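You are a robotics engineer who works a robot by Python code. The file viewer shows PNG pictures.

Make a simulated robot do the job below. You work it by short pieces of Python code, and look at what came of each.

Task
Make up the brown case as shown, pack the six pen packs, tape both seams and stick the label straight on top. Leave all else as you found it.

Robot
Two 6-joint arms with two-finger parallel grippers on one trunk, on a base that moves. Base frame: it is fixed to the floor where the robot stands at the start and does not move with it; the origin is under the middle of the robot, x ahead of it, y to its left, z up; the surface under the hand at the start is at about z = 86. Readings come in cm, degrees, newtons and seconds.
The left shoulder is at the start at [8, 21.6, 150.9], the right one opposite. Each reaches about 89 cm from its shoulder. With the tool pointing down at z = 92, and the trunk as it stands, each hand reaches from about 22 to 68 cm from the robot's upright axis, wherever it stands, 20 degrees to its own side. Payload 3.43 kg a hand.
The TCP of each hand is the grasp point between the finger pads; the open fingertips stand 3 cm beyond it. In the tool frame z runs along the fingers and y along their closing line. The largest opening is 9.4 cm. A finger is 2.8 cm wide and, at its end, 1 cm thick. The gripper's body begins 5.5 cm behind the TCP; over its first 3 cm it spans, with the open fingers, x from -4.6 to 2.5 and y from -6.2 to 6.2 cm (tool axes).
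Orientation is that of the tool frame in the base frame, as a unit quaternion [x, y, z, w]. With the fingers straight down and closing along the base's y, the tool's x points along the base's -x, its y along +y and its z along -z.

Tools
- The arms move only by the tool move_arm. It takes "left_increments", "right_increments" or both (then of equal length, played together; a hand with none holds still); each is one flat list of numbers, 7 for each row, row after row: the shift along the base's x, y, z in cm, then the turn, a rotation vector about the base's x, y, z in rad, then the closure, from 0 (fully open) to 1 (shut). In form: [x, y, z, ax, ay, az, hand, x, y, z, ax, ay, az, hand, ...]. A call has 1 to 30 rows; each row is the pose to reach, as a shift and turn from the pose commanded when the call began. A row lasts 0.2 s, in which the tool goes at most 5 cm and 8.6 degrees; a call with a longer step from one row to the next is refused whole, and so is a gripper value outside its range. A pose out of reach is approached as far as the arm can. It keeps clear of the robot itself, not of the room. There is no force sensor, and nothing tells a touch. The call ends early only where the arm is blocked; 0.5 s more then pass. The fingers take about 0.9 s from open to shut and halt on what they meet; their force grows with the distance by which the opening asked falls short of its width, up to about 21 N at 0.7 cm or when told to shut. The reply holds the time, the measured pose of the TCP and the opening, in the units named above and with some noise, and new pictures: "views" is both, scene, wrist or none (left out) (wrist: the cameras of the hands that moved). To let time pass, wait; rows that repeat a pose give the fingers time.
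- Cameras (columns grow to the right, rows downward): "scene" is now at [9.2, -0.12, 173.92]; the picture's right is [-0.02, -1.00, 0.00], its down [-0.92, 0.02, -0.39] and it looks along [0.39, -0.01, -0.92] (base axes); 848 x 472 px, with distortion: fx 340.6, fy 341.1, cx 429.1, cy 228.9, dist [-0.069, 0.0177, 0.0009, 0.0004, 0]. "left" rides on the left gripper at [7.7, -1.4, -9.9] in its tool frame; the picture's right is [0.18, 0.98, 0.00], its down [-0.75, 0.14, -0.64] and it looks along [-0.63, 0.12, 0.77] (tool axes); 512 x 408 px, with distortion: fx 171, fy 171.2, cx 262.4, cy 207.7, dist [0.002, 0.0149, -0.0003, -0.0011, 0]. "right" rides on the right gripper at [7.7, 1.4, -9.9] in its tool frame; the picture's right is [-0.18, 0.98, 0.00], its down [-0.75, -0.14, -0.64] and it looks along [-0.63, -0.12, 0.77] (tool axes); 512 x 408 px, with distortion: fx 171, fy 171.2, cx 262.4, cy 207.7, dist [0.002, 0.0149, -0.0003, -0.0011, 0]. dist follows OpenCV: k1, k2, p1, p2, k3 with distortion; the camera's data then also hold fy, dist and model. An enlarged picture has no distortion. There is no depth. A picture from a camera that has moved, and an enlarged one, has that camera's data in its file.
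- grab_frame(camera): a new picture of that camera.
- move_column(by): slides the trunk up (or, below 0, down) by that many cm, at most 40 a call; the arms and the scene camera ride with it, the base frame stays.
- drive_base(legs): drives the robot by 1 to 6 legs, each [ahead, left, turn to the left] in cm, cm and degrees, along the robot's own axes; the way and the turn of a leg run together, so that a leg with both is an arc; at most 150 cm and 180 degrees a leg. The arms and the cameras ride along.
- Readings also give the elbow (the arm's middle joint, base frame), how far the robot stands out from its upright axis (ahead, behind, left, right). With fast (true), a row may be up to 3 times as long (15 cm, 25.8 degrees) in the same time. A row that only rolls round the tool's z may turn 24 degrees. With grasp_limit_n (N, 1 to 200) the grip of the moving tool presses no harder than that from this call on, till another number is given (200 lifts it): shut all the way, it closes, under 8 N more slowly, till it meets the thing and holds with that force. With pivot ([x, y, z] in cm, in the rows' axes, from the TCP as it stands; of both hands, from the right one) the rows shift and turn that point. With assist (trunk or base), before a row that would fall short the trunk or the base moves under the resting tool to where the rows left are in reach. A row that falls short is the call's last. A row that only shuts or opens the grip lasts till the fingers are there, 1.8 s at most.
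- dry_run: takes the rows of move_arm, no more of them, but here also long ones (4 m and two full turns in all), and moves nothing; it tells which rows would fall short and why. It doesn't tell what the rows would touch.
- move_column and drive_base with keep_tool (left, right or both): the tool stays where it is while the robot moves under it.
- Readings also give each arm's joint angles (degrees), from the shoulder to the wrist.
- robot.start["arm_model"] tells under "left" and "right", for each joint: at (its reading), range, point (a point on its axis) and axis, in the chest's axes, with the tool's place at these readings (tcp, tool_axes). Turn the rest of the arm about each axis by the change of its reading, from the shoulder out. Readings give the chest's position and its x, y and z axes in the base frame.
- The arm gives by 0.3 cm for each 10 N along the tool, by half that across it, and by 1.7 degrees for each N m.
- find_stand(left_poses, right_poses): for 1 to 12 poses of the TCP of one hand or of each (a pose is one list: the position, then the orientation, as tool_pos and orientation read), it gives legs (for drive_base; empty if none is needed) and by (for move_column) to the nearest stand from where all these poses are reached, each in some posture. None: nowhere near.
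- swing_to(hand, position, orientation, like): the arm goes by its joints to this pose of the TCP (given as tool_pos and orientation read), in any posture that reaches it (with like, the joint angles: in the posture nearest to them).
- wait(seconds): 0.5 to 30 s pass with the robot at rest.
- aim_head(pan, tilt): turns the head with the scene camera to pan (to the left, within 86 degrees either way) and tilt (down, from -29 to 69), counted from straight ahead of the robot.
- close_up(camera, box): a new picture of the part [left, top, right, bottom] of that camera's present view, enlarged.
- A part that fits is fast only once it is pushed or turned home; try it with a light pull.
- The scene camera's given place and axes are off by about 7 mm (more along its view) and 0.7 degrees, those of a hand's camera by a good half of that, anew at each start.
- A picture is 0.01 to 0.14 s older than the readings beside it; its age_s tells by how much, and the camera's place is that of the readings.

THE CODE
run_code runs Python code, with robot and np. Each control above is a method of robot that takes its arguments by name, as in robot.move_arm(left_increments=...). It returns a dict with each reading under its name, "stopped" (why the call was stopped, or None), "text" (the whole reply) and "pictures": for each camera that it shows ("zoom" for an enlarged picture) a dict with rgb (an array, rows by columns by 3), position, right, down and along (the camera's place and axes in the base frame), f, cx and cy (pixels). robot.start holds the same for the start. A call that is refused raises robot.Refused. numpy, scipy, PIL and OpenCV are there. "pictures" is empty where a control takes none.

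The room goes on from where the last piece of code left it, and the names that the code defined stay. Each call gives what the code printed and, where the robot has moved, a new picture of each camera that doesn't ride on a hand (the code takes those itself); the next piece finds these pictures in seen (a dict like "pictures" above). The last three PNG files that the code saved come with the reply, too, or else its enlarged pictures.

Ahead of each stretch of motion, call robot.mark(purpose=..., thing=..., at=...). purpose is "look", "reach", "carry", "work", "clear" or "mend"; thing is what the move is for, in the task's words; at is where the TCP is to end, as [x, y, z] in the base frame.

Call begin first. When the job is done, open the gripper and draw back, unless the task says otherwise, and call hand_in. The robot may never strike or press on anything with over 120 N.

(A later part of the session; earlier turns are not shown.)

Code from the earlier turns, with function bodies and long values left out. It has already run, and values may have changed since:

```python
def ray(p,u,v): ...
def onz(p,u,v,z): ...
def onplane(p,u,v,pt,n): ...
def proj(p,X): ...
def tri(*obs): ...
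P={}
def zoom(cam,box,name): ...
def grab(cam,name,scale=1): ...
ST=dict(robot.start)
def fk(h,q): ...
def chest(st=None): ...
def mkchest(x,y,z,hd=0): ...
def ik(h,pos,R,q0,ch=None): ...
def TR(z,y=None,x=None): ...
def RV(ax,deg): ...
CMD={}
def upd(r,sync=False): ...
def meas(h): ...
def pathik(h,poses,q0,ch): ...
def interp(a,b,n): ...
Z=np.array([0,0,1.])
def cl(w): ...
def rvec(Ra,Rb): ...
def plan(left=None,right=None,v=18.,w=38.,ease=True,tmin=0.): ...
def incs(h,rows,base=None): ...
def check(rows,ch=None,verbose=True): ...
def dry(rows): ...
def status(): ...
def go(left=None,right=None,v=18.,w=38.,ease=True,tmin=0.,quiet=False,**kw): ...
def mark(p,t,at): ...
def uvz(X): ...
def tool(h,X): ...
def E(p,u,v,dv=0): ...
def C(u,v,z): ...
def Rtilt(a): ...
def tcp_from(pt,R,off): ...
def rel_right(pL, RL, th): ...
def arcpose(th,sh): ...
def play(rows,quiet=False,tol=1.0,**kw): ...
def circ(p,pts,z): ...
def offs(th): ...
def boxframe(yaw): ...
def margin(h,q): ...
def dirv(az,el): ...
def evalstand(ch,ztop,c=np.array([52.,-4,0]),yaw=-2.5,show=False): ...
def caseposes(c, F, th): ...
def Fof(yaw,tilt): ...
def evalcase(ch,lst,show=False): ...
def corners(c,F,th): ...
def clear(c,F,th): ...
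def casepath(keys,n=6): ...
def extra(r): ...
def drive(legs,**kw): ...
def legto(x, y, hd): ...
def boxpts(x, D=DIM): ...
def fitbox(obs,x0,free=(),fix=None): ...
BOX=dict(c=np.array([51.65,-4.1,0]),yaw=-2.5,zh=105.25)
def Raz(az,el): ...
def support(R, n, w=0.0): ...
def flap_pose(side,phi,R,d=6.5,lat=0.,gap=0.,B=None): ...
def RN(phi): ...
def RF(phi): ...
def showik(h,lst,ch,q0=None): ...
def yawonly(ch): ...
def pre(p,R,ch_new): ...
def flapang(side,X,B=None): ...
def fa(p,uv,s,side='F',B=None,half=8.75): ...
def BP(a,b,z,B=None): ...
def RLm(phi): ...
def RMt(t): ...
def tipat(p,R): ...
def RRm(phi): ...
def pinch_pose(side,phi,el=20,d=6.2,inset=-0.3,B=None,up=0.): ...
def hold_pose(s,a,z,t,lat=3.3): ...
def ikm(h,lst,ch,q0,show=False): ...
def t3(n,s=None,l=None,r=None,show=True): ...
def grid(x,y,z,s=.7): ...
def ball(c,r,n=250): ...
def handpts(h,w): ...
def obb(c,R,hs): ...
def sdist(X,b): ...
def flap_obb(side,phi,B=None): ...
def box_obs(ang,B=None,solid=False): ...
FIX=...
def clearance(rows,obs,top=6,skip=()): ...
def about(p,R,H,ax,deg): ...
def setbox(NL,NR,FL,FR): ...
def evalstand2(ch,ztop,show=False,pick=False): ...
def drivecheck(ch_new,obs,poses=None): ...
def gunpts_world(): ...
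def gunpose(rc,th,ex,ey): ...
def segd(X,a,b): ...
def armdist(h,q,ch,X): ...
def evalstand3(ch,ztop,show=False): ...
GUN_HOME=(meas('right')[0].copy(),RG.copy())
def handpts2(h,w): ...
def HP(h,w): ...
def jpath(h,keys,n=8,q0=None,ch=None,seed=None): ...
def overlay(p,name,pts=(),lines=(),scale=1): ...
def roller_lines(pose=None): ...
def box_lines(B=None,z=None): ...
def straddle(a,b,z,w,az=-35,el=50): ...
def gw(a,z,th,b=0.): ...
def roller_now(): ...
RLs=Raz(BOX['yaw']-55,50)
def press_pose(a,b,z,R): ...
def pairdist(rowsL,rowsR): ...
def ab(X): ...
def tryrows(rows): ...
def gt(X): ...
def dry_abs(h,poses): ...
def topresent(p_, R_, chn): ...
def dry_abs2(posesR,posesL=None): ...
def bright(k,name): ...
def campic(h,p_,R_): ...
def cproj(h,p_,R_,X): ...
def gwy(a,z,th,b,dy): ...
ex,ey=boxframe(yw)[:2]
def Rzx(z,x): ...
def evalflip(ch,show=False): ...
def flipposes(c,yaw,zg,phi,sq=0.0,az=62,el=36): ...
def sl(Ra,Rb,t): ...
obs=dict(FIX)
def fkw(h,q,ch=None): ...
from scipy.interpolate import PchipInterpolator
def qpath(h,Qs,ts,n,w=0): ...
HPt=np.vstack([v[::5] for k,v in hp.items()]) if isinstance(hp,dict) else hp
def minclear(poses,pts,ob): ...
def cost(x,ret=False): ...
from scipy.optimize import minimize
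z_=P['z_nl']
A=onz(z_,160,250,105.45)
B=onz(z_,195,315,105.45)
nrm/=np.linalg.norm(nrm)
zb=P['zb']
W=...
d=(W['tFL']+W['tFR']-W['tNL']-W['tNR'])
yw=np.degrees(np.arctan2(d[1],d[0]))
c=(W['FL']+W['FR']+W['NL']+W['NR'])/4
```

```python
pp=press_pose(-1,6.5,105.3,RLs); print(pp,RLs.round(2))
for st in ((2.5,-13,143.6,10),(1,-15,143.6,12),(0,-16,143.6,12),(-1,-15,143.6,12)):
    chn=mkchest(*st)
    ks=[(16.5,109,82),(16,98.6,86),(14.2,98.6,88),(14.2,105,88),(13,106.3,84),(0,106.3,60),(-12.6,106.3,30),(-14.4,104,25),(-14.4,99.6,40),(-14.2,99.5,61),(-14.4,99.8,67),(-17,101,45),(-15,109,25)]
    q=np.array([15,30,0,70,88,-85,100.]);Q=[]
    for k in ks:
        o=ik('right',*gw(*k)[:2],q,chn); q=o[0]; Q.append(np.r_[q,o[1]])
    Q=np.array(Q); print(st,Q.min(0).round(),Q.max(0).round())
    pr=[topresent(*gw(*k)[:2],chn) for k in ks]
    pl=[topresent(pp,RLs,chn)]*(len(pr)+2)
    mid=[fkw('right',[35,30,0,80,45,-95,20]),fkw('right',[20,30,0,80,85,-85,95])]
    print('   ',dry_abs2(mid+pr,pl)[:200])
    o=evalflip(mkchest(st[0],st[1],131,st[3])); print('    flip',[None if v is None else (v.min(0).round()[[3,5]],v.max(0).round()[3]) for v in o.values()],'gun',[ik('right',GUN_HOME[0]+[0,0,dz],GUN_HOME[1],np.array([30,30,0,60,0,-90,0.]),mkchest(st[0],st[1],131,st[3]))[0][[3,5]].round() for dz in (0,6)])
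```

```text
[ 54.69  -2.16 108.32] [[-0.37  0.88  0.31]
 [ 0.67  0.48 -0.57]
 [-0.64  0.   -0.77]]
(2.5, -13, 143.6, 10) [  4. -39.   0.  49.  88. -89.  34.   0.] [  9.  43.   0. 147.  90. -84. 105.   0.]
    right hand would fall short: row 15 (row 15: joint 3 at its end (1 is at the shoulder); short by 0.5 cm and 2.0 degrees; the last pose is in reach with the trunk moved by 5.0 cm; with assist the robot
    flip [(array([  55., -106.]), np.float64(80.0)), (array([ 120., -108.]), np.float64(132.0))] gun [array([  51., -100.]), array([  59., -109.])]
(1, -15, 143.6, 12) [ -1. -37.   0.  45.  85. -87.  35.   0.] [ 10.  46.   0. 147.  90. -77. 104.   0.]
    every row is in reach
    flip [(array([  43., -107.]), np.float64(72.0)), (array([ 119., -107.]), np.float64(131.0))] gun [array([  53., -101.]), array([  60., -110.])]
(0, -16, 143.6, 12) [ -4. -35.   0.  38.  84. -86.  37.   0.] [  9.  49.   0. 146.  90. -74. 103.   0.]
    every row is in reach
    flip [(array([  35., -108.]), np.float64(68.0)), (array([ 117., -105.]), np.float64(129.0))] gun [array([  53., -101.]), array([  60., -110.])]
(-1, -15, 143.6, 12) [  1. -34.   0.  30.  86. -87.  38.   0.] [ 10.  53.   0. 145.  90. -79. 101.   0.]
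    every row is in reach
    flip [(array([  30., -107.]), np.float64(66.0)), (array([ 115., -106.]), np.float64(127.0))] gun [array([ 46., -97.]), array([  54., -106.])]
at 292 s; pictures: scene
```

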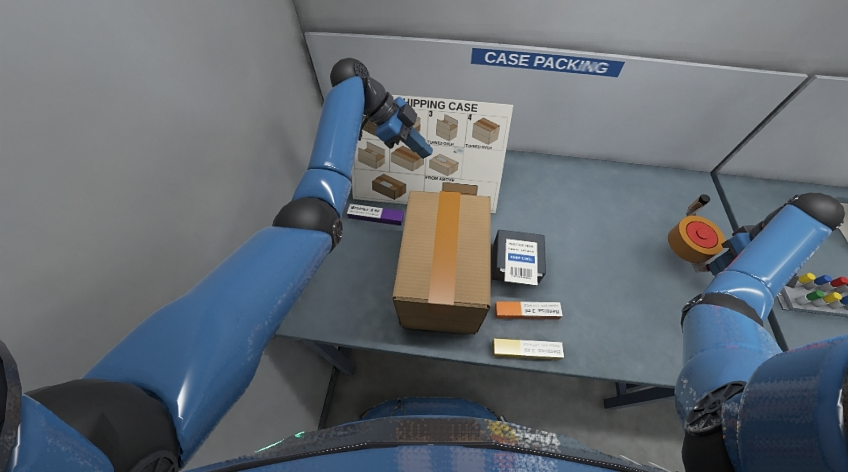

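```python
mark('mend','tape on the bottom seam',gw(16,98.6,86)[0])
drivecheck(mkchest(1.2,-15,143.6,12),obs)
drive([legto(0.9,-15,12)])
r=robot.aim_head(pan=-4,tilt=52); upd(r)
for h in ('left','right'): CMD[h]=meas(h)[:2]
chp=chest(); q0=np.array(ST['right_joint angles'])
qf=ik('right',*gw(17,107.5,83)[:2],np.array([12,40,0,60,88,-85,100.]),chp)[0]; print(qf)
ob2={k:obs[k] for k in ('box','printer','table','poster')}
def cost(x,ret=False):
    qm=np.insert(x,2,0)
    f=PchipInterpolator([0,0.5,1],np.array([q0,qm,qf]),axis=0); Q=f(np.linspace(0,1,21)[1:])
    ps=[fkw('right',q,chp) for q in Q]
    m=minclear(ps[:-1],HPt,ob2)
    L=sum(np.linalg.norm(a[0]-b[0]) for a,b in zip(ps,ps[1:]))*0.3+sum(np.degrees(np.linalg.norm(rvec(a[1],b[1]))) for a,b in zip(ps,ps[1:]))
    lim=max(0,-Q[:,5].min()-108)+max(0,Q[:,3].max()-140)
    if ret: return m,L,qm
    return L+30*max(0,3.5-m)+10*lim
x0=np.delete((q0+qf)/2,2)
o=minimize(cost,x0,method='Nelder-Mead',options=dict(maxfev=300,initial_simplex=x0+np.vstack([np.zeros(6),np.eye(6)*8]))); print(cost(o.x,True))
qm=np.insert(o.x,2,0); f=PchipInterpolator([0,0.5,1],np.array([q0,qm,qf]),axis=0)
wr=[fkw('right',f(t))+(0,) for t in np.linspace(0,1,13)[1:]]+[gw(16.6,103,85),gw(16.0,98.6,86)]
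wl=[(press_pose(-1,7,107.5,RLs),RLs,0),(press_pose(-1,7,105.0,RLs),RLs,0)+(1.0,)]
rows=plan(left=wl,right=wr,v=22,w=40); check(rows); dry(rows); clearance(rows,obs,top=6); pairdist(rows['left'],rows['right'])
print([w_[0].round() for w_ in wr], len(rows['right']))
zb=zoom('scene',[370,170,520,345],'zb')
```

```text
clear ('left', 'finger', 'box') (3.5, 7)
  clear ('right', 'roll', 'table') (8.5, 0)
  clear ('right', 'roller', 'table') (8.6, 10)
  clear ('right', 'handle', 'table') (9.6, 5)
left [ 66.07   1.38 112.1 ] err [ 0.03 -0.02 -0.03] rot [-0.1  0.1  0.1] w 0.01 q [-5.7, 50.4, 0.0, 53.8, 41.6, -103.2, -84.3]
right [ 57.64 -72.48  99.58] err [-0.04  0.35  0.06] rot [ 0.  -0.   0.3] w 2.15 q [52.6, 41.3, 0.0, 57.7, 0.1, -98.8, -55.0]
t 293.5 chest [0.58, -15.14, 143.5] stopped None
[0.82, -14.91, 12.1]
[ 10.21  46.22   0.    59.6   89.28 -87.52  98.8 ]
(np.float64(3.5042841110409335), np.float64(142.7209742204329), array([  23.96,   63.15,    0.  ,   30.17,   59.02, -107.53,   51.29]))
left rows 25 err 0.0 maxstep 14.8 
  min [ -10.   19.    0.   60.   36. -105.  -81.] max [ -6.  47.   0. 104.  42. -99. -49.] end [-10.  19.   0. 102.  36. -99. -51.]
right rows 25 err 0.0 maxstep 10.3 
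  min [  10.   42.    0.   30.    1. -108.  -53.] max [ 52.  63.   0.  59.  90. -87.  98.] end [ 10.  46.   0.  45.  90. -87.  86.]
every row is in reach
  clear ('left', 'finger', 'box') (-0.5, 24)
  clear ('right', 'roller', 'box') (1.4, 24)
  clear ('right', 'roll', 'box') (3.5, 24)
  clear ('right', 'roll', 'poster') (3.7, 16)
  clear ('right', 'roller', 'poster') (4.5, 17)
  clear ('left', 'body', 'box') (5.3, 24)
  between hands (15.0, 21, 'roller')
[array([ 64., -64., 102.]), array([ 69., -56., 105.]), array([ 73., -49., 109.]), array([ 75., -41., 113.]), array([ 76., -35., 116.]), array([ 76., -30., 118.]), array([ 76., -26., 120.]), array([ 76., -22., 122.]), array([ 76., -18., 123.]), array([ 75., -15., 125.]), array([ 75., -13., 126.]), array([ 74., -12., 126.]), array([ 74., -12., 122.]), array([ 74., -12., 117.])] 25
at 295 s; pictures: scene, zb.png
```

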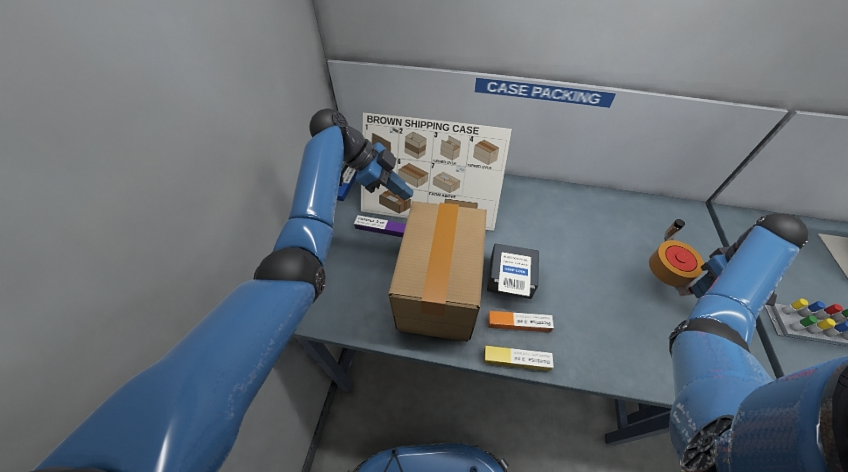

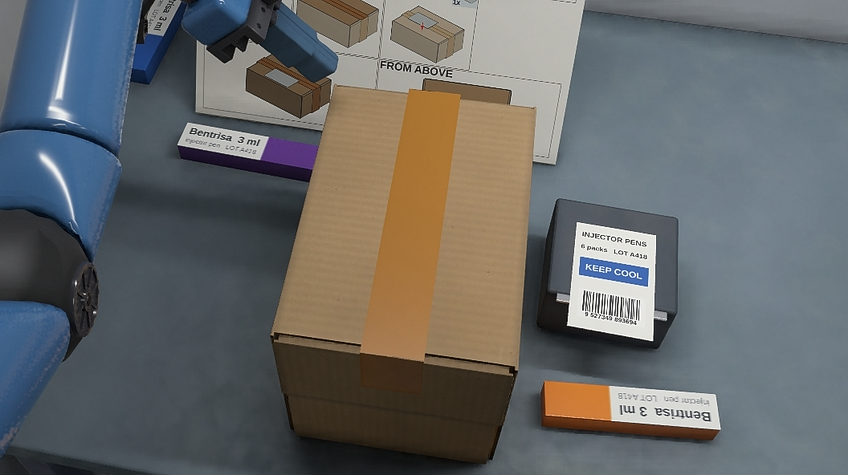

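```python
zb=P['zb']
W={k:onz(zb,*v,105.4) for k,v in {'FL':(335,86),'FR':(535,107),'NL':(272,332),'NR':(519,366)}.items()}
print((W['FL']+W['FR']+W['NL']+W['NR'])/4)
sh=[0.5,1.5,2.5,3,3,3,3,2.7,2.2,1.5,0.7,0,0,0]
wr3=[(w_[0]+np.array([-s,0,s*0.6]),w_[1],0) for w_,s in zip(wr,sh)]
rows=plan(left=wl,right=wr3,v=22,w=40); check(rows); t_=dry(rows); cl_=clearance(rows,obs,top=6)
if 'fall short' not in t_['text'] and min(v[0] for k,v in cl_.items() if k[0]=='right' and k[2]=='poster')>4.5:
    play(rows); print(roller_now())
    ll=grab('left','l_now',2); zb=zoom('scene',[370,150,520,345],'zb')
```

```text
[ 55.69  -9.81 105.4 ]
left rows 25 err 0.0 maxstep 14.8 
  min [ -10.   19.    0.   60.   36. -105.  -81.] max [ -6.  47.   0. 104.  42. -99. -49.] end [-10.  19.   0. 102.  36. -99. -51.]
right rows 25 err 0.52 maxstep 10.8 
  min [  10.   42.    0.   45.    1. -115.  -53.] max [ 52.  54.   0.  59.  90. -87.  98.] end [ 10.  46.   0.  45.  90. -87.  86.]
right hand would fall short: row 13, 14, 15, 16 (row 13: joint 5 at its end (1 is at the shoulder); short by 1.1 cm and 2.0 degrees; another posture of the arm reaches the last pose; with assist the robot looks for a place from which the rows are in reach)
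  clear ('left', 'finger', 'box') (-0.5, 24)
  clear ('right', 'roller', 'box') (1.4, 24)
  clear ('right', 'roll', 'box') (3.5, 24)
  clear ('left', 'body', 'box') (5.3, 24)
  clear ('right', 'roll', 'poster') (6.6, 24)
  clear ('right', 'body', 'box') (7.6, 24)
at 295 s; pictures: scene
```

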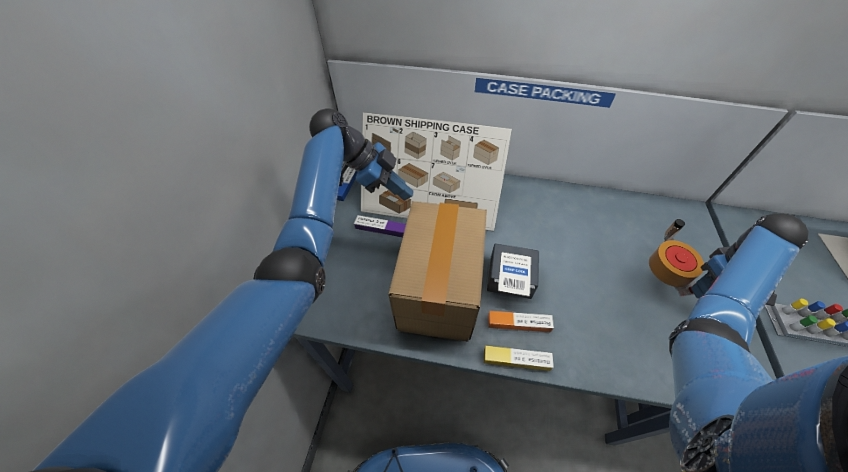

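```python
sh=[0.5,1,1.5,2,2.2,2.5,2.8,2.8,2.3,1.6,0.7,0,0,0]
dz=[0,0,-0.5,-1,-1,-1,-0.5,0,0.5,0.5,0.3,0,0,0]
wr3=[(w_[0]+np.array([-s,0,d_]),w_[1],0) for w_,s,d_ in zip(wr,sh,dz)]
rows=plan(left=wl,right=wr3,v=22,w=40); check(rows); t_=dry(rows); cl_=clearance(rows,obs,top=7)
if 'fall short' not in t_['text'] and min(v[0] for k,v in cl_.items() if k[0]=='right' and k[2]=='poster')>4.5 and min(v[0] for k,v in cl_.items() if k[0]=='right')>1.3:
    play(rows); print(roller_now())
    ll=grab('left','l_now',2); zb=zoom('scene',[370,150,520,345],'zb')
```

```text
left rows 25 err 0.0 maxstep 14.7 
  min [ -10.   19.    0.   60.   36. -105.  -81.] max [ -6.  47.   0. 104.  42. -99. -49.] end [-10.  19.   0. 102.  36. -99. -51.]
right rows 25 err 0.0 maxstep 10.4 
  min [  10.   42.    0.   45.    1. -112.  -53.] max [ 52.  55.   0.  59.  90. -87.  98.] end [ 10.  46.   0.  45.  90. -87.  86.]
every row is in reach
  clear ('left', 'finger', 'box') (-0.5, 24)
  clear ('right', 'roller', 'box') (1.4, 24)
  clear ('right', 'roll', 'box') (3.5, 24)
  clear ('left', 'body', 'box') (5.3, 24)
  clear ('right', 'roll', 'poster') (5.5, 16)
  clear ('right', 'roller', 'poster') (6.7, 17)
  clear ('right', 'body', 'box') (7.6, 24)
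left [ 54.78  -1.52 108.6 ] err [0.08 0.14 0.58] rot [-0.1 -0.3 -0.2] w 0.01 q [-9.3, 19.4, 0.0, 102.3, 36.2, -99.4, -51.3]
right [ 73.78 -11.77 117.38] err [ 0.06 -0.06  0.03] rot [ 0.1 -0.3  0.1] w 2.15 q [10.1, 46.3, 0.0, 43.4, 90.1, -87.4, 85.4]
t 300.2 chest [0.8, -14.96, 143.57] stopped None
[16.16 -0.04 98.62]
at 300 s; pictures: scene, l_now.png, zb.png
```

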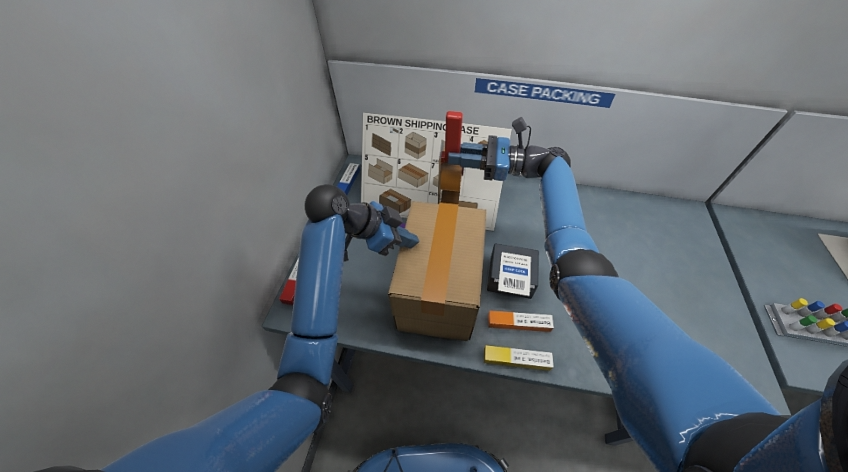

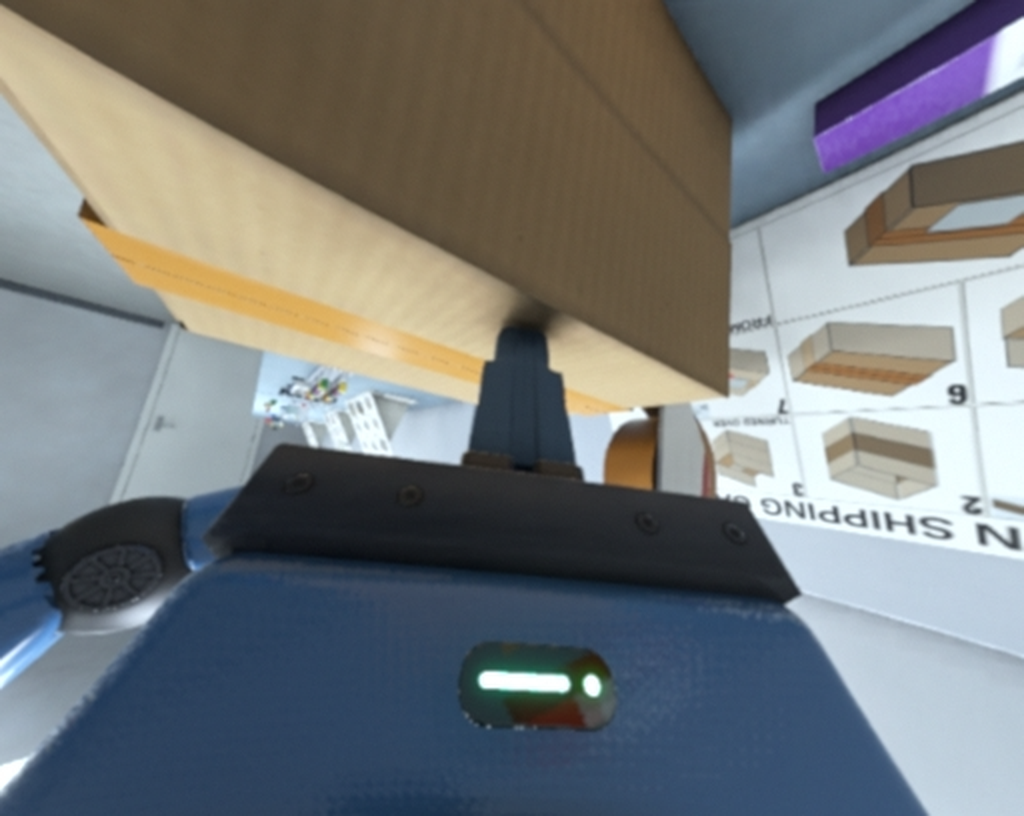

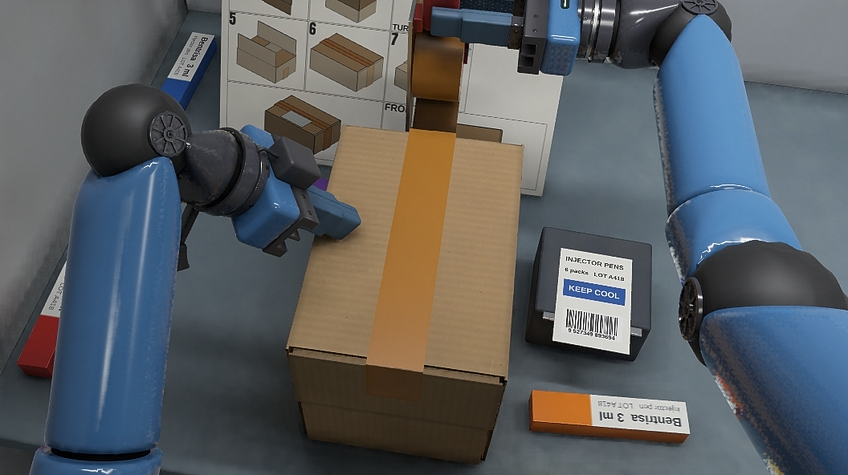

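```python
mark('work','tape on the bottom seam',gw(13.95,98.5,91)[0])
rows=plan(right=[gw(14.8,98.5,90),gw(13.95,98.5,91)+(0.6,)],v=7,w=20); check(rows)
play(rows); print(roller_now())
```

```text
right rows 6 err 0.0 maxstep 2.4 
  min [ 10.  45.   0.  43.  90. -87.  87.] max [ 10.  46.   0.  46.  90. -87.  91.] end [ 10.  45.   0.  46.  90. -87.  91.]
left [ 54.79  -1.52 108.6 ] err [0.09 0.14 0.58] rot [-0.1 -0.3 -0.2] w 0.01 q [-9.3, 19.4, 0.0, 102.4, 36.2, -99.5, -51.3]
right [ 73.35 -11.84 117.18] err [ 0.05 -0.14  0.15] rot [ 0.1 -1.5 -0.2] w 2.15 q [10.3, 44.8, 0.0, 45.8, 90.1, -87.3, 90.1]
t 301.8 chest [0.72, -14.82, 143.61] stopped None
[14.48 -0.09 98.57]
at 302 s; pictures: scene
```

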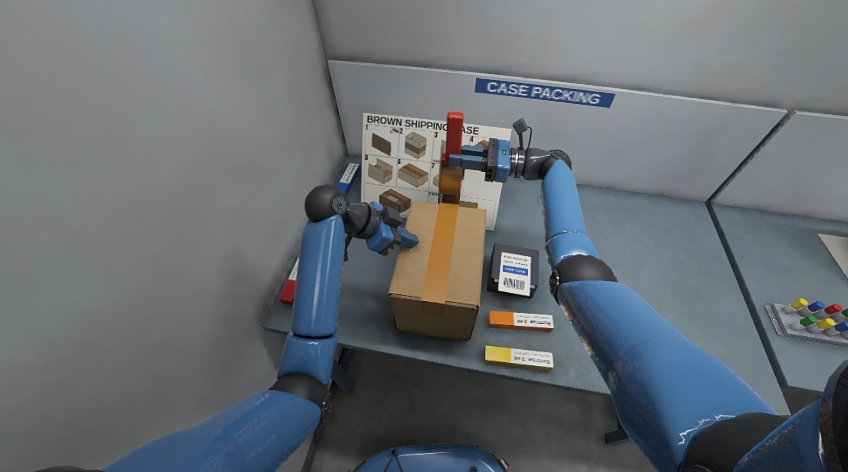

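```python
zt=106.3
wA=[gw(13.95,102,90.5),gw(14.0,104.8,89),gw(13.9,105.55,87),gw(13.6,106.05,85),gw(13.0,zt,83),gw(5,zt,68),gw(-5,zt,48),gw(-12.6,zt,35),gw(-13.6,106.05,33),gw(-14.4,105.6,32)]
rows=plan(right=wA,v=11,w=26); check(rows); dry(rows); print(len(rows['right']))
mark('work','tape on the bottom seam',wA[-1][0])
play(rows); print(roller_now())
wB=[gw(-15.3,105.0,32),gw(-15.3,102,38),gw(-15.1,99.3,50),gw(-14.45,99.2,61)+(0.7,),gw(-14.6,99.7,66)+(0.6,)]
rows=plan(right=wB,v=12,w=26); check(rows); dry(rows)
mark('work','cutting the tape',wB[-1][0])
play(rows); print(roller_now())
zb=zoom('scene',[405,275,465,335],'zb'); bright('zb','b1')
```

```text
right rows 27 err 0.0 maxstep 7.5 
  min [  2. -33.   0.  46.  86. -87.  51.] max [ 10.  45.   0. 142.  90. -80. 104.] end [  2. -33.   0. 142.  87. -80.  51.]
every row is in reach
27
left [ 54.77  -1.52 108.6 ] err [0.07 0.14 0.58] rot [-0.2 -0.4 -0.2] w 0.01 q [-9.3, 19.4, 0.0, 102.3, 36.2, -99.3, -51.3]
right [ 27.29 -11.36 117.98] err [-0.16 -0.16 -0.02] rot [-0.1  0.2 -0. ] w 2.15 q [2.2, -33.9, 0.0, 142.5, 86.5, -80.0, 51.1]
t 308.2 chest [0.67, -14.92, 143.57] stopped None
[-14.59  -0.19 105.53]
right rows 13 err 0.0 maxstep 5.9 
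  min [  1. -34.   0. 132.  86. -84.  50.] max [  6. -17.   0. 142.  87. -79.  91.] end [  6. -17.   0. 132.  87. -84.  91.]
every row is in reach
left [ 54.67  -1.49 108.5 ] err [-0.03  0.17  0.48] rot [-0.4 -0.5 -0.2] w 0.01 q [-9.2, 19.2, 0.0, 102.3, 36.3, -98.9, -51.4]
right [ 36.05 -11.45 118.27] err [-0.55 -0.15  0.37] rot [0.3 0.9 0.7] w 2.28 q [6.5, -16.9, 0.0, 132.1, 87.8, -84.8, 92.3]
t 311.2 chest [0.58, -14.91, 143.68] stopped None
[-15.46  -0.01 100.01]
at 311 s; pictures: scene, zb.png, b1.png
```

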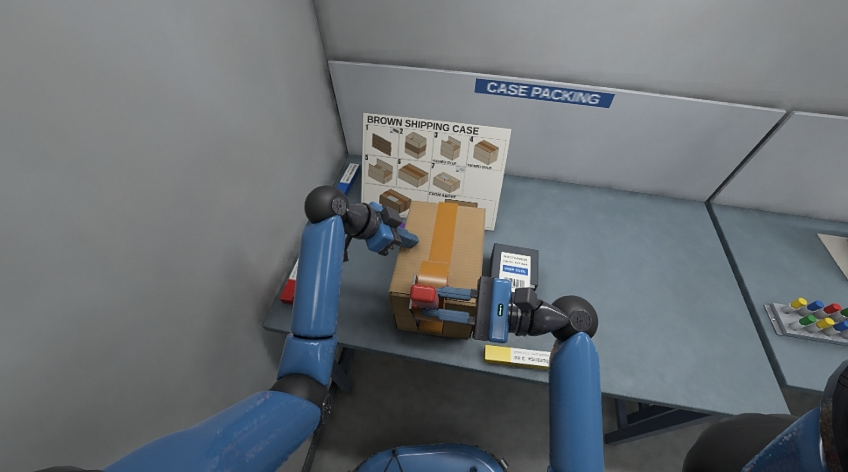

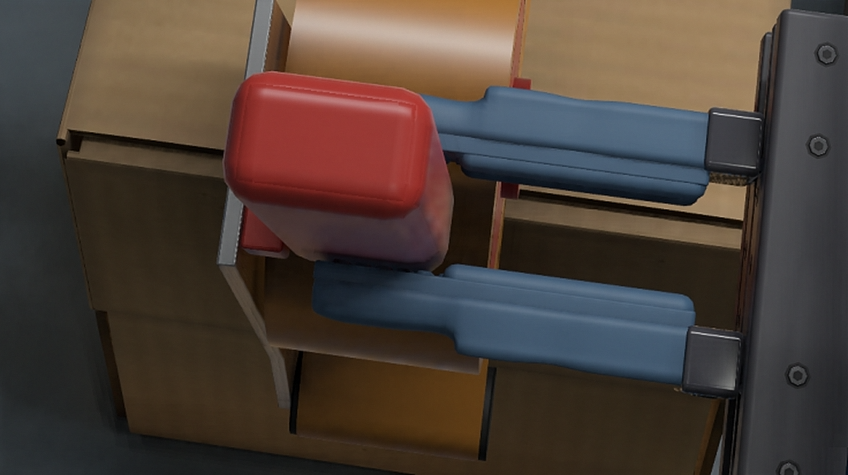

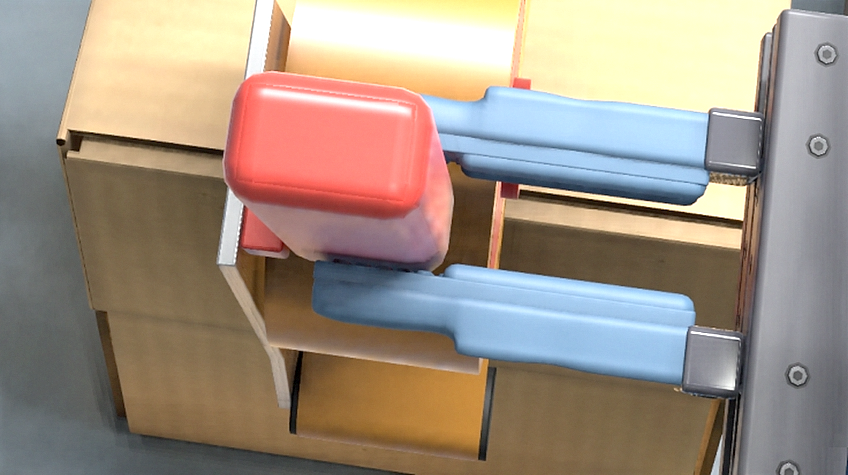

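```python
wC=[gw(-16,100.2,54),gwy(-17,101.5,40,-4.5,8)]
rows=plan(right=wC,v=14,w=32); check(rows); t_=dry(rows)
mark('clear','tape gun',wC[-1][0])
if 'fall short' not in t_['text']: play(rows); print(roller_now())
zb=zoom('scene',[385,275,490,345],'zb'); bright('zb','b1')
z2=zoom('left',[0,0,160,200],'z_nl')
```

```text
right rows 7 err 0.0 maxstep 9.1 
  min [   4.  -29.    0.  132.   87. -108.   57.] max [ 24. -18.   0. 136.  96. -82.  89.] end [  24.  -29.    0.  136.   96. -108.   57.]
right hand would fall short: row 6, 7, 8 (row 6: the arm would meet the robot's body; short by 2.0 cm and 4.0 degrees; the last pose is in reach with the trunk moved by -50.0 cm; with assist the robot looks for a place from which the rows are in reach)
at 311 s; pictures: scene, zb.png, b1.png, z_nl.png
```

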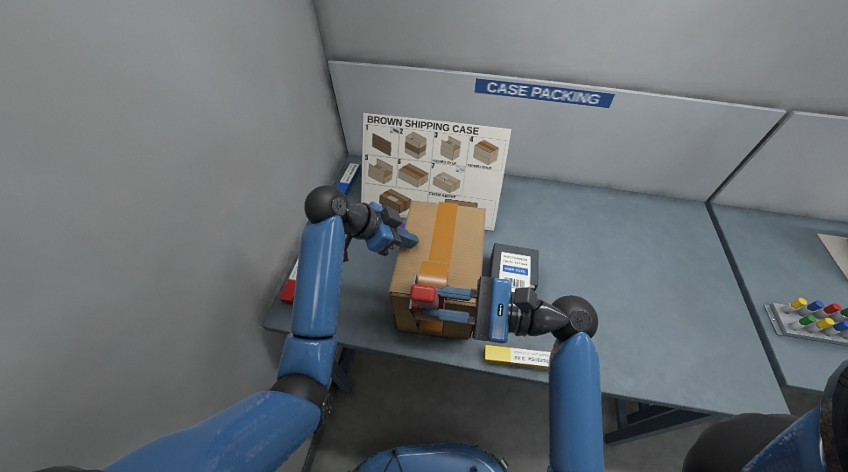

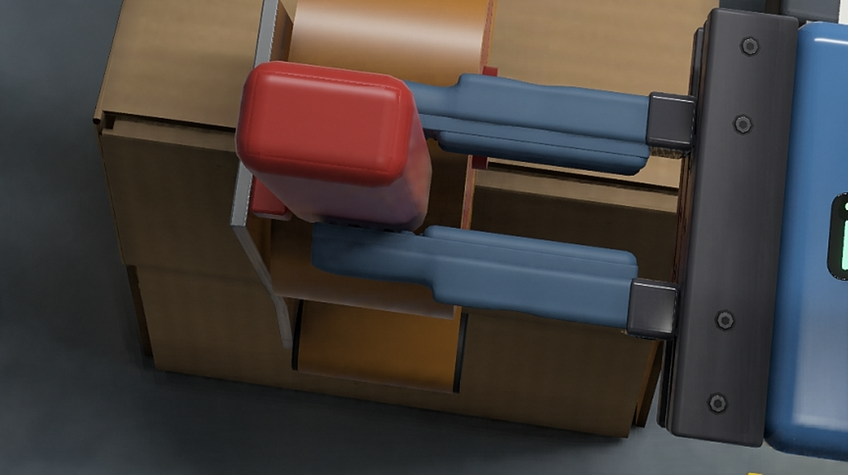

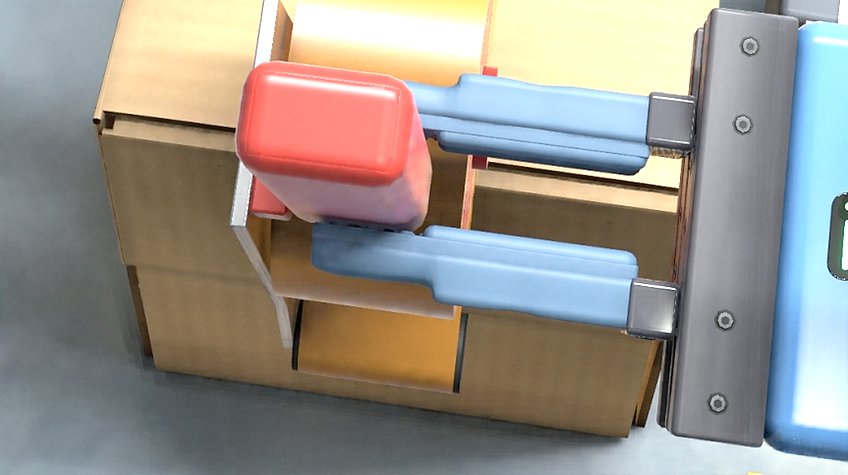

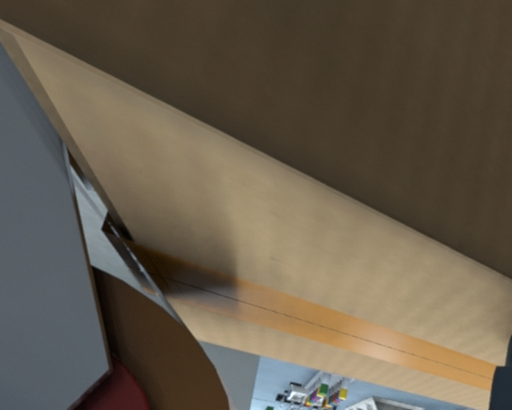

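```python
wC=[gw(-15.9,100.3,58),gw(-16.2,104,57),gw(-16.0,107.5,60)]
rows=plan(right=wC,v=14,w=32); check(rows); t_=dry(rows)
mark('clear','tape gun',wC[-1][0])
if 'fall short' not in t_['text']: play(rows); print(roller_now())
zb=zoom('scene',[385,265,490,345],'zb')
z2=zoom('left',[0,30,160,200],'z_nl')
```

```text
right rows 7 err 0.0 maxstep 6.8 
  min [  5. -23.   0. 132.  85. -84.  82.] max [  6. -16.   0. 145.  87. -83.  99.] end [  5. -16.   0. 145.  85. -84.  99.]
every row is in reach
left [ 54.69  -1.48 108.5 ] err [-0.01  0.18  0.48] rot [-0.2 -0.4 -0.2] w 0.01 q [-9.2, 19.2, 0.0, 102.4, 36.4, -99.2, -51.3]
right [ 33.04 -11.32 125.21] err [-0.29 -0.05  0.11] rot [-0.4 -0.4  0.2] w 2.18 q [5.2, -16.4, 0.0, 146.2, 84.9, -84.4, 99.8]
t 313.8 chest [0.67, -14.95, 143.65] stopped None
[-16.18  -0.14 107.64]
at 314 s; pictures: scene, zb.png, z_nl.png
```

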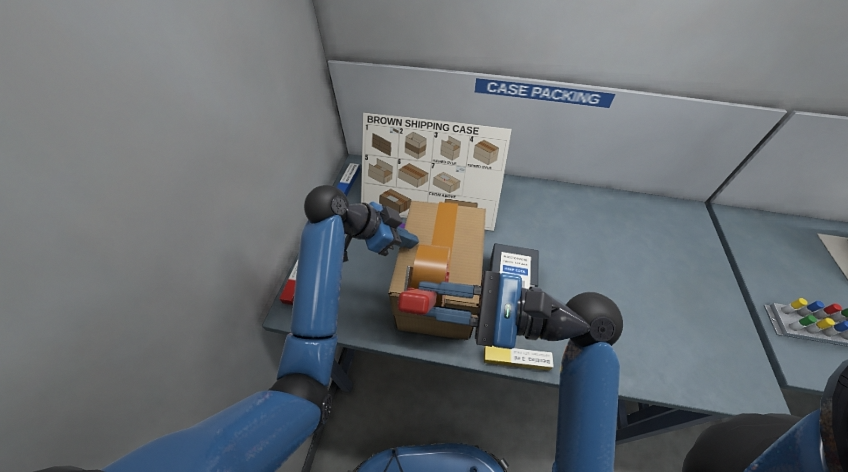

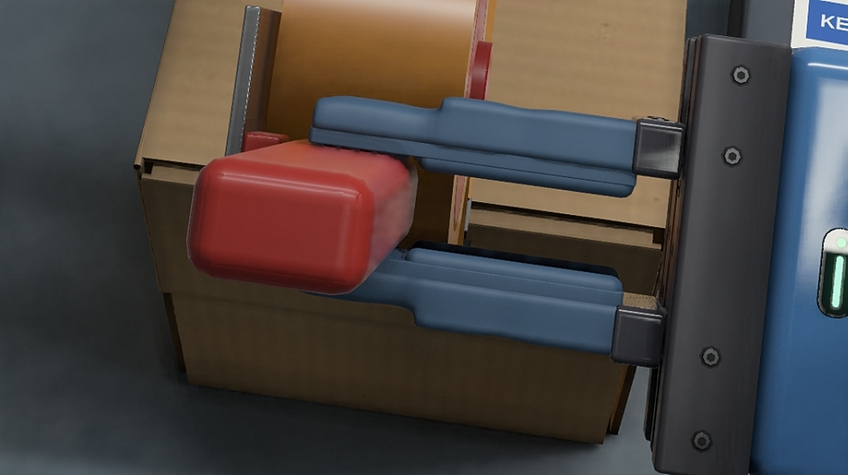

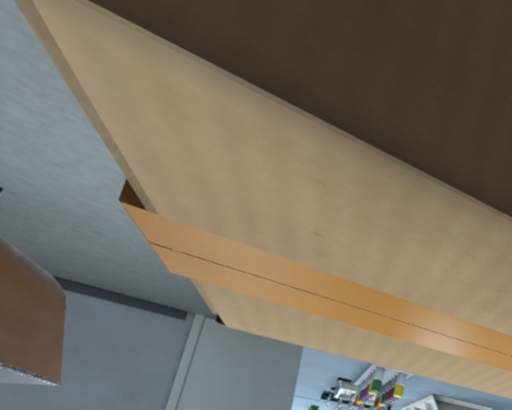

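```python
obs['printer']=obb(np.array([60.8,-28.6,89.7]),FIX['printer'][1],np.array([7.2,6.1,3.7]))
obs['red']=obb(np.array([52.5,28.45,87.4]),np.eye(3),np.array([7.9,1.8,1.4]))
obs['orange']=obb(np.array([49.25,-30.95,87.4]),np.eye(3),np.array([1.8,7.9,1.4]))
obs['yellow']=obb(np.array([39.55,-30.3,87.4]),np.eye(3),np.array([1.8,7.9,1.4]))
obs['purple']=obb(np.array([73,10.5,87.4]),np.eye(3),np.array([2.2,7.9,1.4]))
hpL=HP('left',7.0); print({k:(v.min(0).round(1),v.max(0).round(1)) for k,v in hpL.items()})
DZ=12.5
CMD['right']=meas('right')[:2]
chp=chest(); q0=np.array(ST['right_joint angles'])
pG=GUN_HOME[0]+np.array([0,0,2.5+DZ])
qf=ik('right',pG,GUN_HOME[1],np.array([52,42,0,55,0,-97,-55.]),chp)[0]; print(qf)
ob2={k:obs[k] for k in ('box','printer','table','poster')}
def cost(x,ret=False):
    qm=np.insert(x,2,0)
    f=PchipInterpolator([0,0.45,1],np.array([q0,qm,qf]),axis=0); Q=f(np.linspace(0,1,25)[1:])
    ps=[fkw('right',q,chp) for q in Q]
    m=minclear(ps,HPt,ob2)
    body=max(0,(np.clip(Q[:,0],-5,30)*0.45-31-Q[:,1]).max())
    L=sum(np.linalg.norm(a[0]-b[0]) for a,b in zip(ps,ps[1:]))+sum(np.degrees(np.linalg.norm(rvec(a[1],b[1]))) for a,b in zip(ps,ps[1:]))*0.6
    lim=max(0,-Q[:,5].min()-108)+max(0,Q[1:,3].max()-146)
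    if ret: return m,L,qm
    return L+30*max(0,3.0-m)+10*lim+10*body
x0=np.array([38,5,130,60,-100,30.])
o=minimize(cost,x0,method='Nelder-Mead',options=dict(maxfev=400,initial_simplex=x0+np.vstack([np.zeros(6),np.eye(6)*8]))); print(cost(o.x,True))
qm=np.insert(o.x,2,0); f=PchipInterpolator([0,0.45,1],np.array([q0,qm,qf]),axis=0)
wr=[fkw('right',f(t))+(0,) for t in np.linspace(0,1,15)[1:]]
RL0=Rzx(-ey,-Z); pLa=BP(0,9.32+3+3.0,97.8)
wl=[(CMD['left'][0]+[0,1.5,3],CMD['left'][1],0),(pLa+[0,0,DZ+1.5],sl(CMD['left'][1],RL0,0.75),5),(pLa+[0,0,DZ],RL0,7)]
rows=plan(left=wl,right=wr,v=24,w=40); check(rows); t_=dry(rows); cl_=clearance(rows,obs,top=6); pairdist(rows['left'],rows['right'])
print([w_[0].round() for w_ in wr], len(rows['right']))
```

```text
{'finger': (array([-1.4, -5. , -5.5]), array([1.4, 5. , 3. ])), 'body': (array([ -4.6,  -5.3, -12.5]), array([ 2.7,  5.3, -5.5])), 'cam': (array([  3.,  -4., -14.]), array([11.1,  0.9, -8.5])), 'wrist': (array([ -5.2,  -5.2, -25.7]), array([  5.2,   5.2, -10.5]))}
[  52.81   48.54    0.     55.35   -0.04 -103.93  -47.84]
(np.float64(3.017683666103725), np.float64(170.21552732190003), array([  60.11,    9.78,    0.  ,  128.55,   68.11, -107.99,    4.04]))
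left rows 28 err 0.0 maxstep 9.2 
  min [  -9.   19.    0.   49.   36. -110.  -95.] max [  8.  36.   0. 104.  88. -99. -50.] end [   7.   36.    0.   49.   88. -110.  -95.]
right rows 28 err 0.0 maxstep 8.8 
  min [   6.  -16.    0.   55.   -0. -108.  -48.] max [ 60.  49.   0. 146.  85. -85.  98.] end [  53.   49.    0.   55.   -0. -104.  -48.]
every row is in reach
  clear ('left', 'finger', 'box') (-0.4, 0)
  clear ('right', 'roller', 'box') (1.8, 1)
  clear ('left', 'wrist', 'wall') (4.3, 27)
  clear ('left', 'body', 'box') (5.4, 0)
  clear ('left', 'cam', 'box') (8.7, 0)
  clear ('right', 'roll', 'box') (9.4, 0)
  between hands (7.1, 0, 'roll')
[array([ 38., -16., 125.]), array([ 42., -23., 124.]), array([ 45., -29., 123.]), array([ 47., -36., 122.]), array([ 48., -42., 121.]), array([ 49., -47., 120.]), array([ 51., -50., 120.]), array([ 54., -54., 119.]), array([ 56., -58., 118.]), array([ 58., -63., 116.]), array([ 59., -67., 113.]), array([ 60., -70., 110.]), array([ 60., -73., 108.]), array([ 60., -74., 106.])] 28
at 314 s; pictures: scene
```

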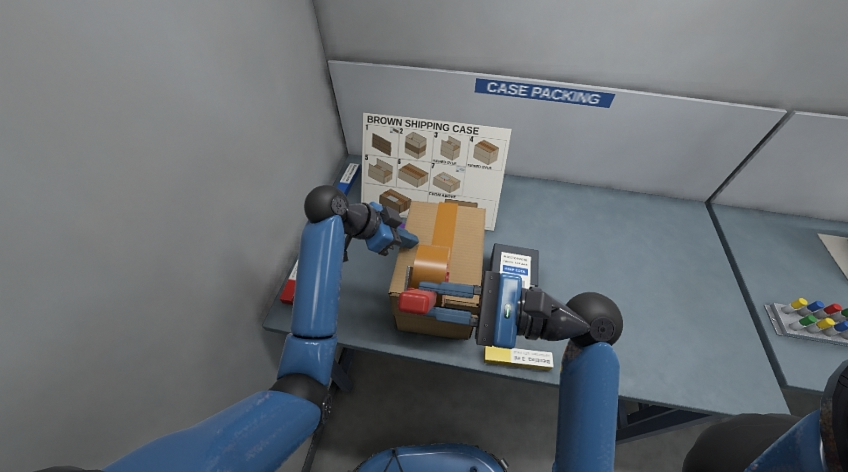

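```python
wl=[(CMD['left'][0]+[0,1.5,3],CMD['left'][1],0),(pLa+[0,-0.5,DZ+2],sl(CMD['left'][1],RL0,0.75),5),(pLa+[0,-0.5,DZ+0.9],RL0,7)]
wr[0]=(wr[0][0]+[0,0,0.6],wr[0][1],0)
rows=plan(left=wl,right=wr,v=24,w=40); t_=dry(rows)
mark('carry','tape gun',GUN_HOME[0])
if 'fall short' not in t_['text']:
    play(rows)
    zb=zoom('scene',[370,170,520,345],'zb')
    ll=grab('left','l_now',2); rr=grab('right','r_now',2)
```

```text
every row is in reach
left [ 56.32   5.36 111.15] err [ 0.12 -0.03 -0.05] rot [0.1 0.1 0.2] w 6.96 q [7.0, 34.9, 0.0, 53.3, 89.3, -109.6, -91.8]
right [ 59.88 -74.38 105.9 ] err [ 0.3  -0.08 -0.13] rot [ 0.4  0.4 -0.1] w 2.18 q [52.9, 49.3, 0.0, 54.2, 0.2, -103.9, -47.7]
t 320.4 chest [0.9, -15.07, 143.63] stopped None
at 320 s; pictures: scene, zb.png, l_now.png, r_now.png
```

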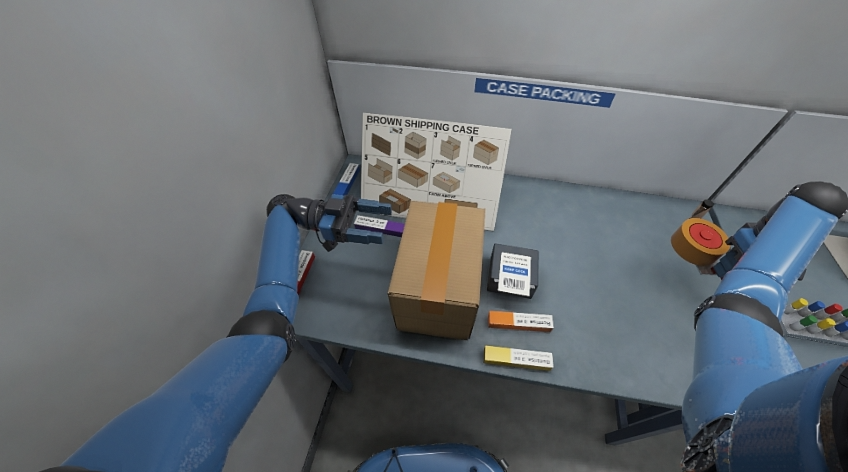

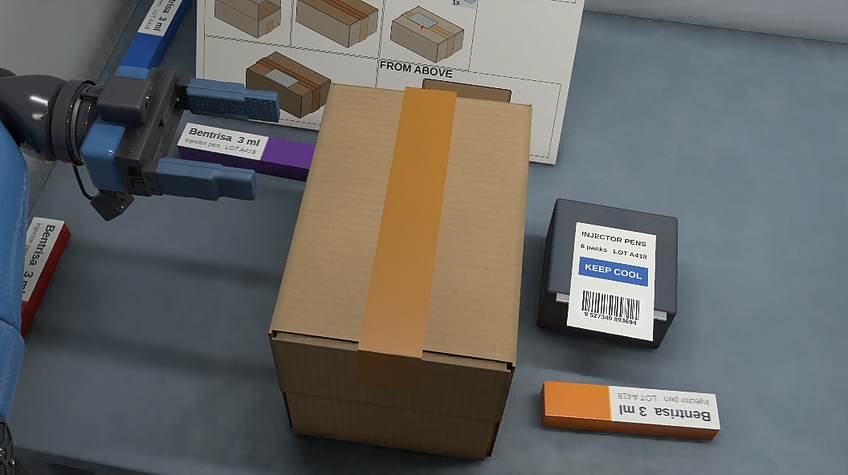

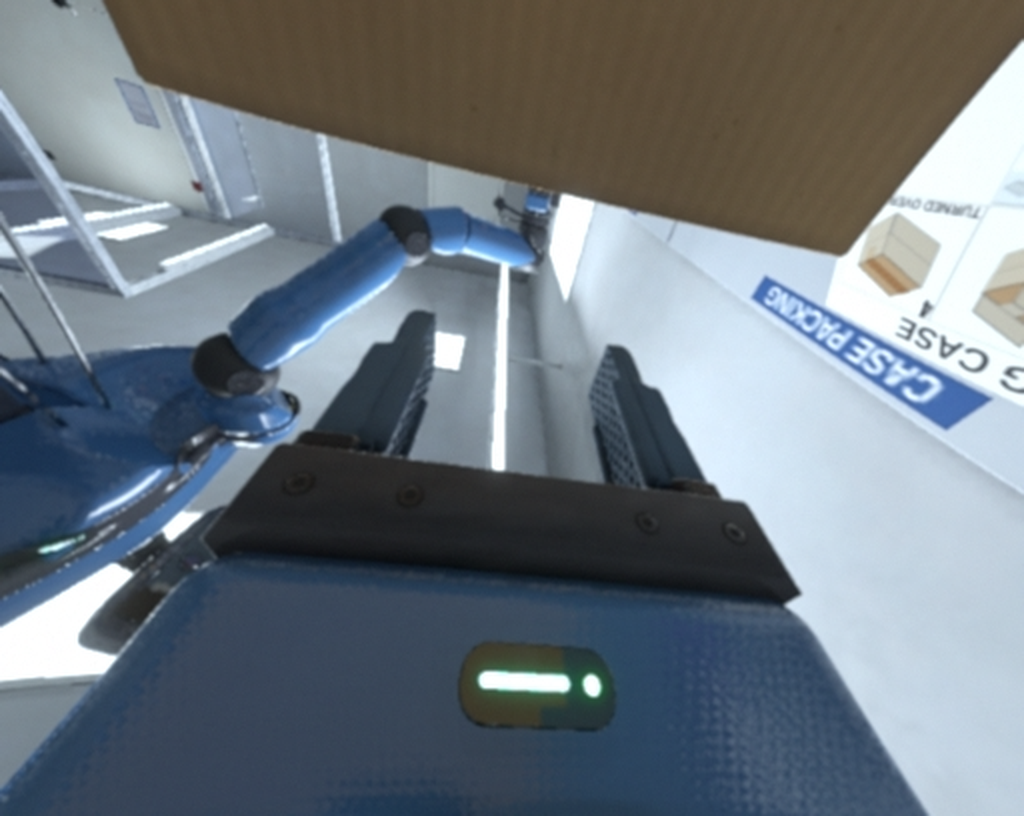

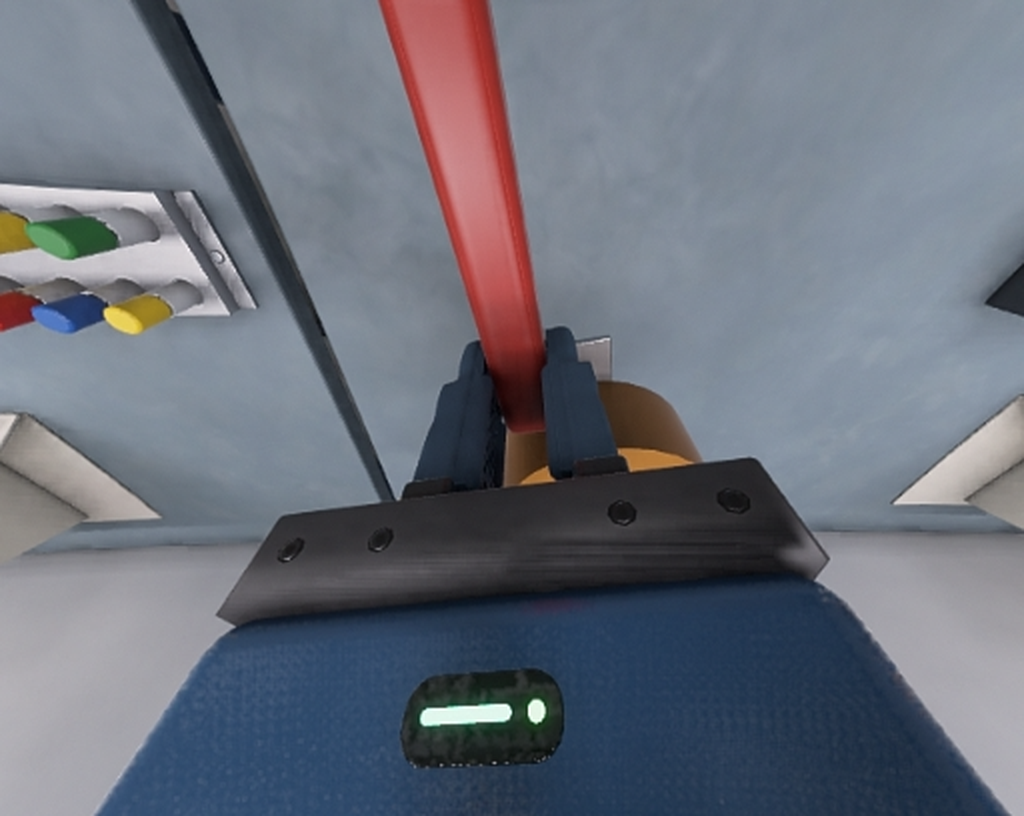

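```python
r=robot.move_column(by=-12); upd(r,True); status()
for h in ('left','right'): CMD[h]=meas(h)[:2]
pg=GUN_HOME[0]+np.array([0,0,0.1])
rows=plan(right=[(pg,GUN_HOME[1],0)+(0.8,)],v=8,w=20); check(rows); play(rows)
rr=grab('right','r_now',2); ll=grab('left','l_now',2)
zb=zoom('scene',[360,140,530,340],'zb')
```

```text
left [56.22  5.35 99.34] err [0. 0. 0.] rot [0. 0. 0.] w 6.96 q [6.9, 34.9, 0.0, 53.3, 89.3, -109.6, -91.9]
right [ 59.88 -74.45  93.97] err [0. 0. 0.] rot [0. 0. 0.] w 2.18 q [52.9, 49.3, 0.0, 54.1, 0.1, -103.8, -47.7]
t 322.5 chest [0.85, -15.0, 131.78] stopped None
right rows 6 err 0.0 maxstep 1.0 
  min [  53.   48.    0.   52.   -0. -103.  -48.] max [ 53.  49.   0.  53.   0. -99. -48.] end [ 53.  48.   0.  52.  -0. -99. -48.]
left [56.26  5.36 99.29] err [ 0.04  0.01 -0.05] rot [ 0.1 -0.1  0.1] w 6.96 q [7.0, 34.9, 0.0, 53.2, 89.2, -109.6, -91.9]
right [ 59.58 -74.37  91.12] err [ 0.   -0.07 -0.01] rot [-0.1 -0.2 -0.2] w 2.18 q [53.0, 47.2, 0.0, 53.0, 0.1, -99.9, -47.9]
t 323.9 chest [0.89, -15.02, 131.77] stopped None
at 324 s; pictures: scene, r_now.png, l_now.png, zb.png
```

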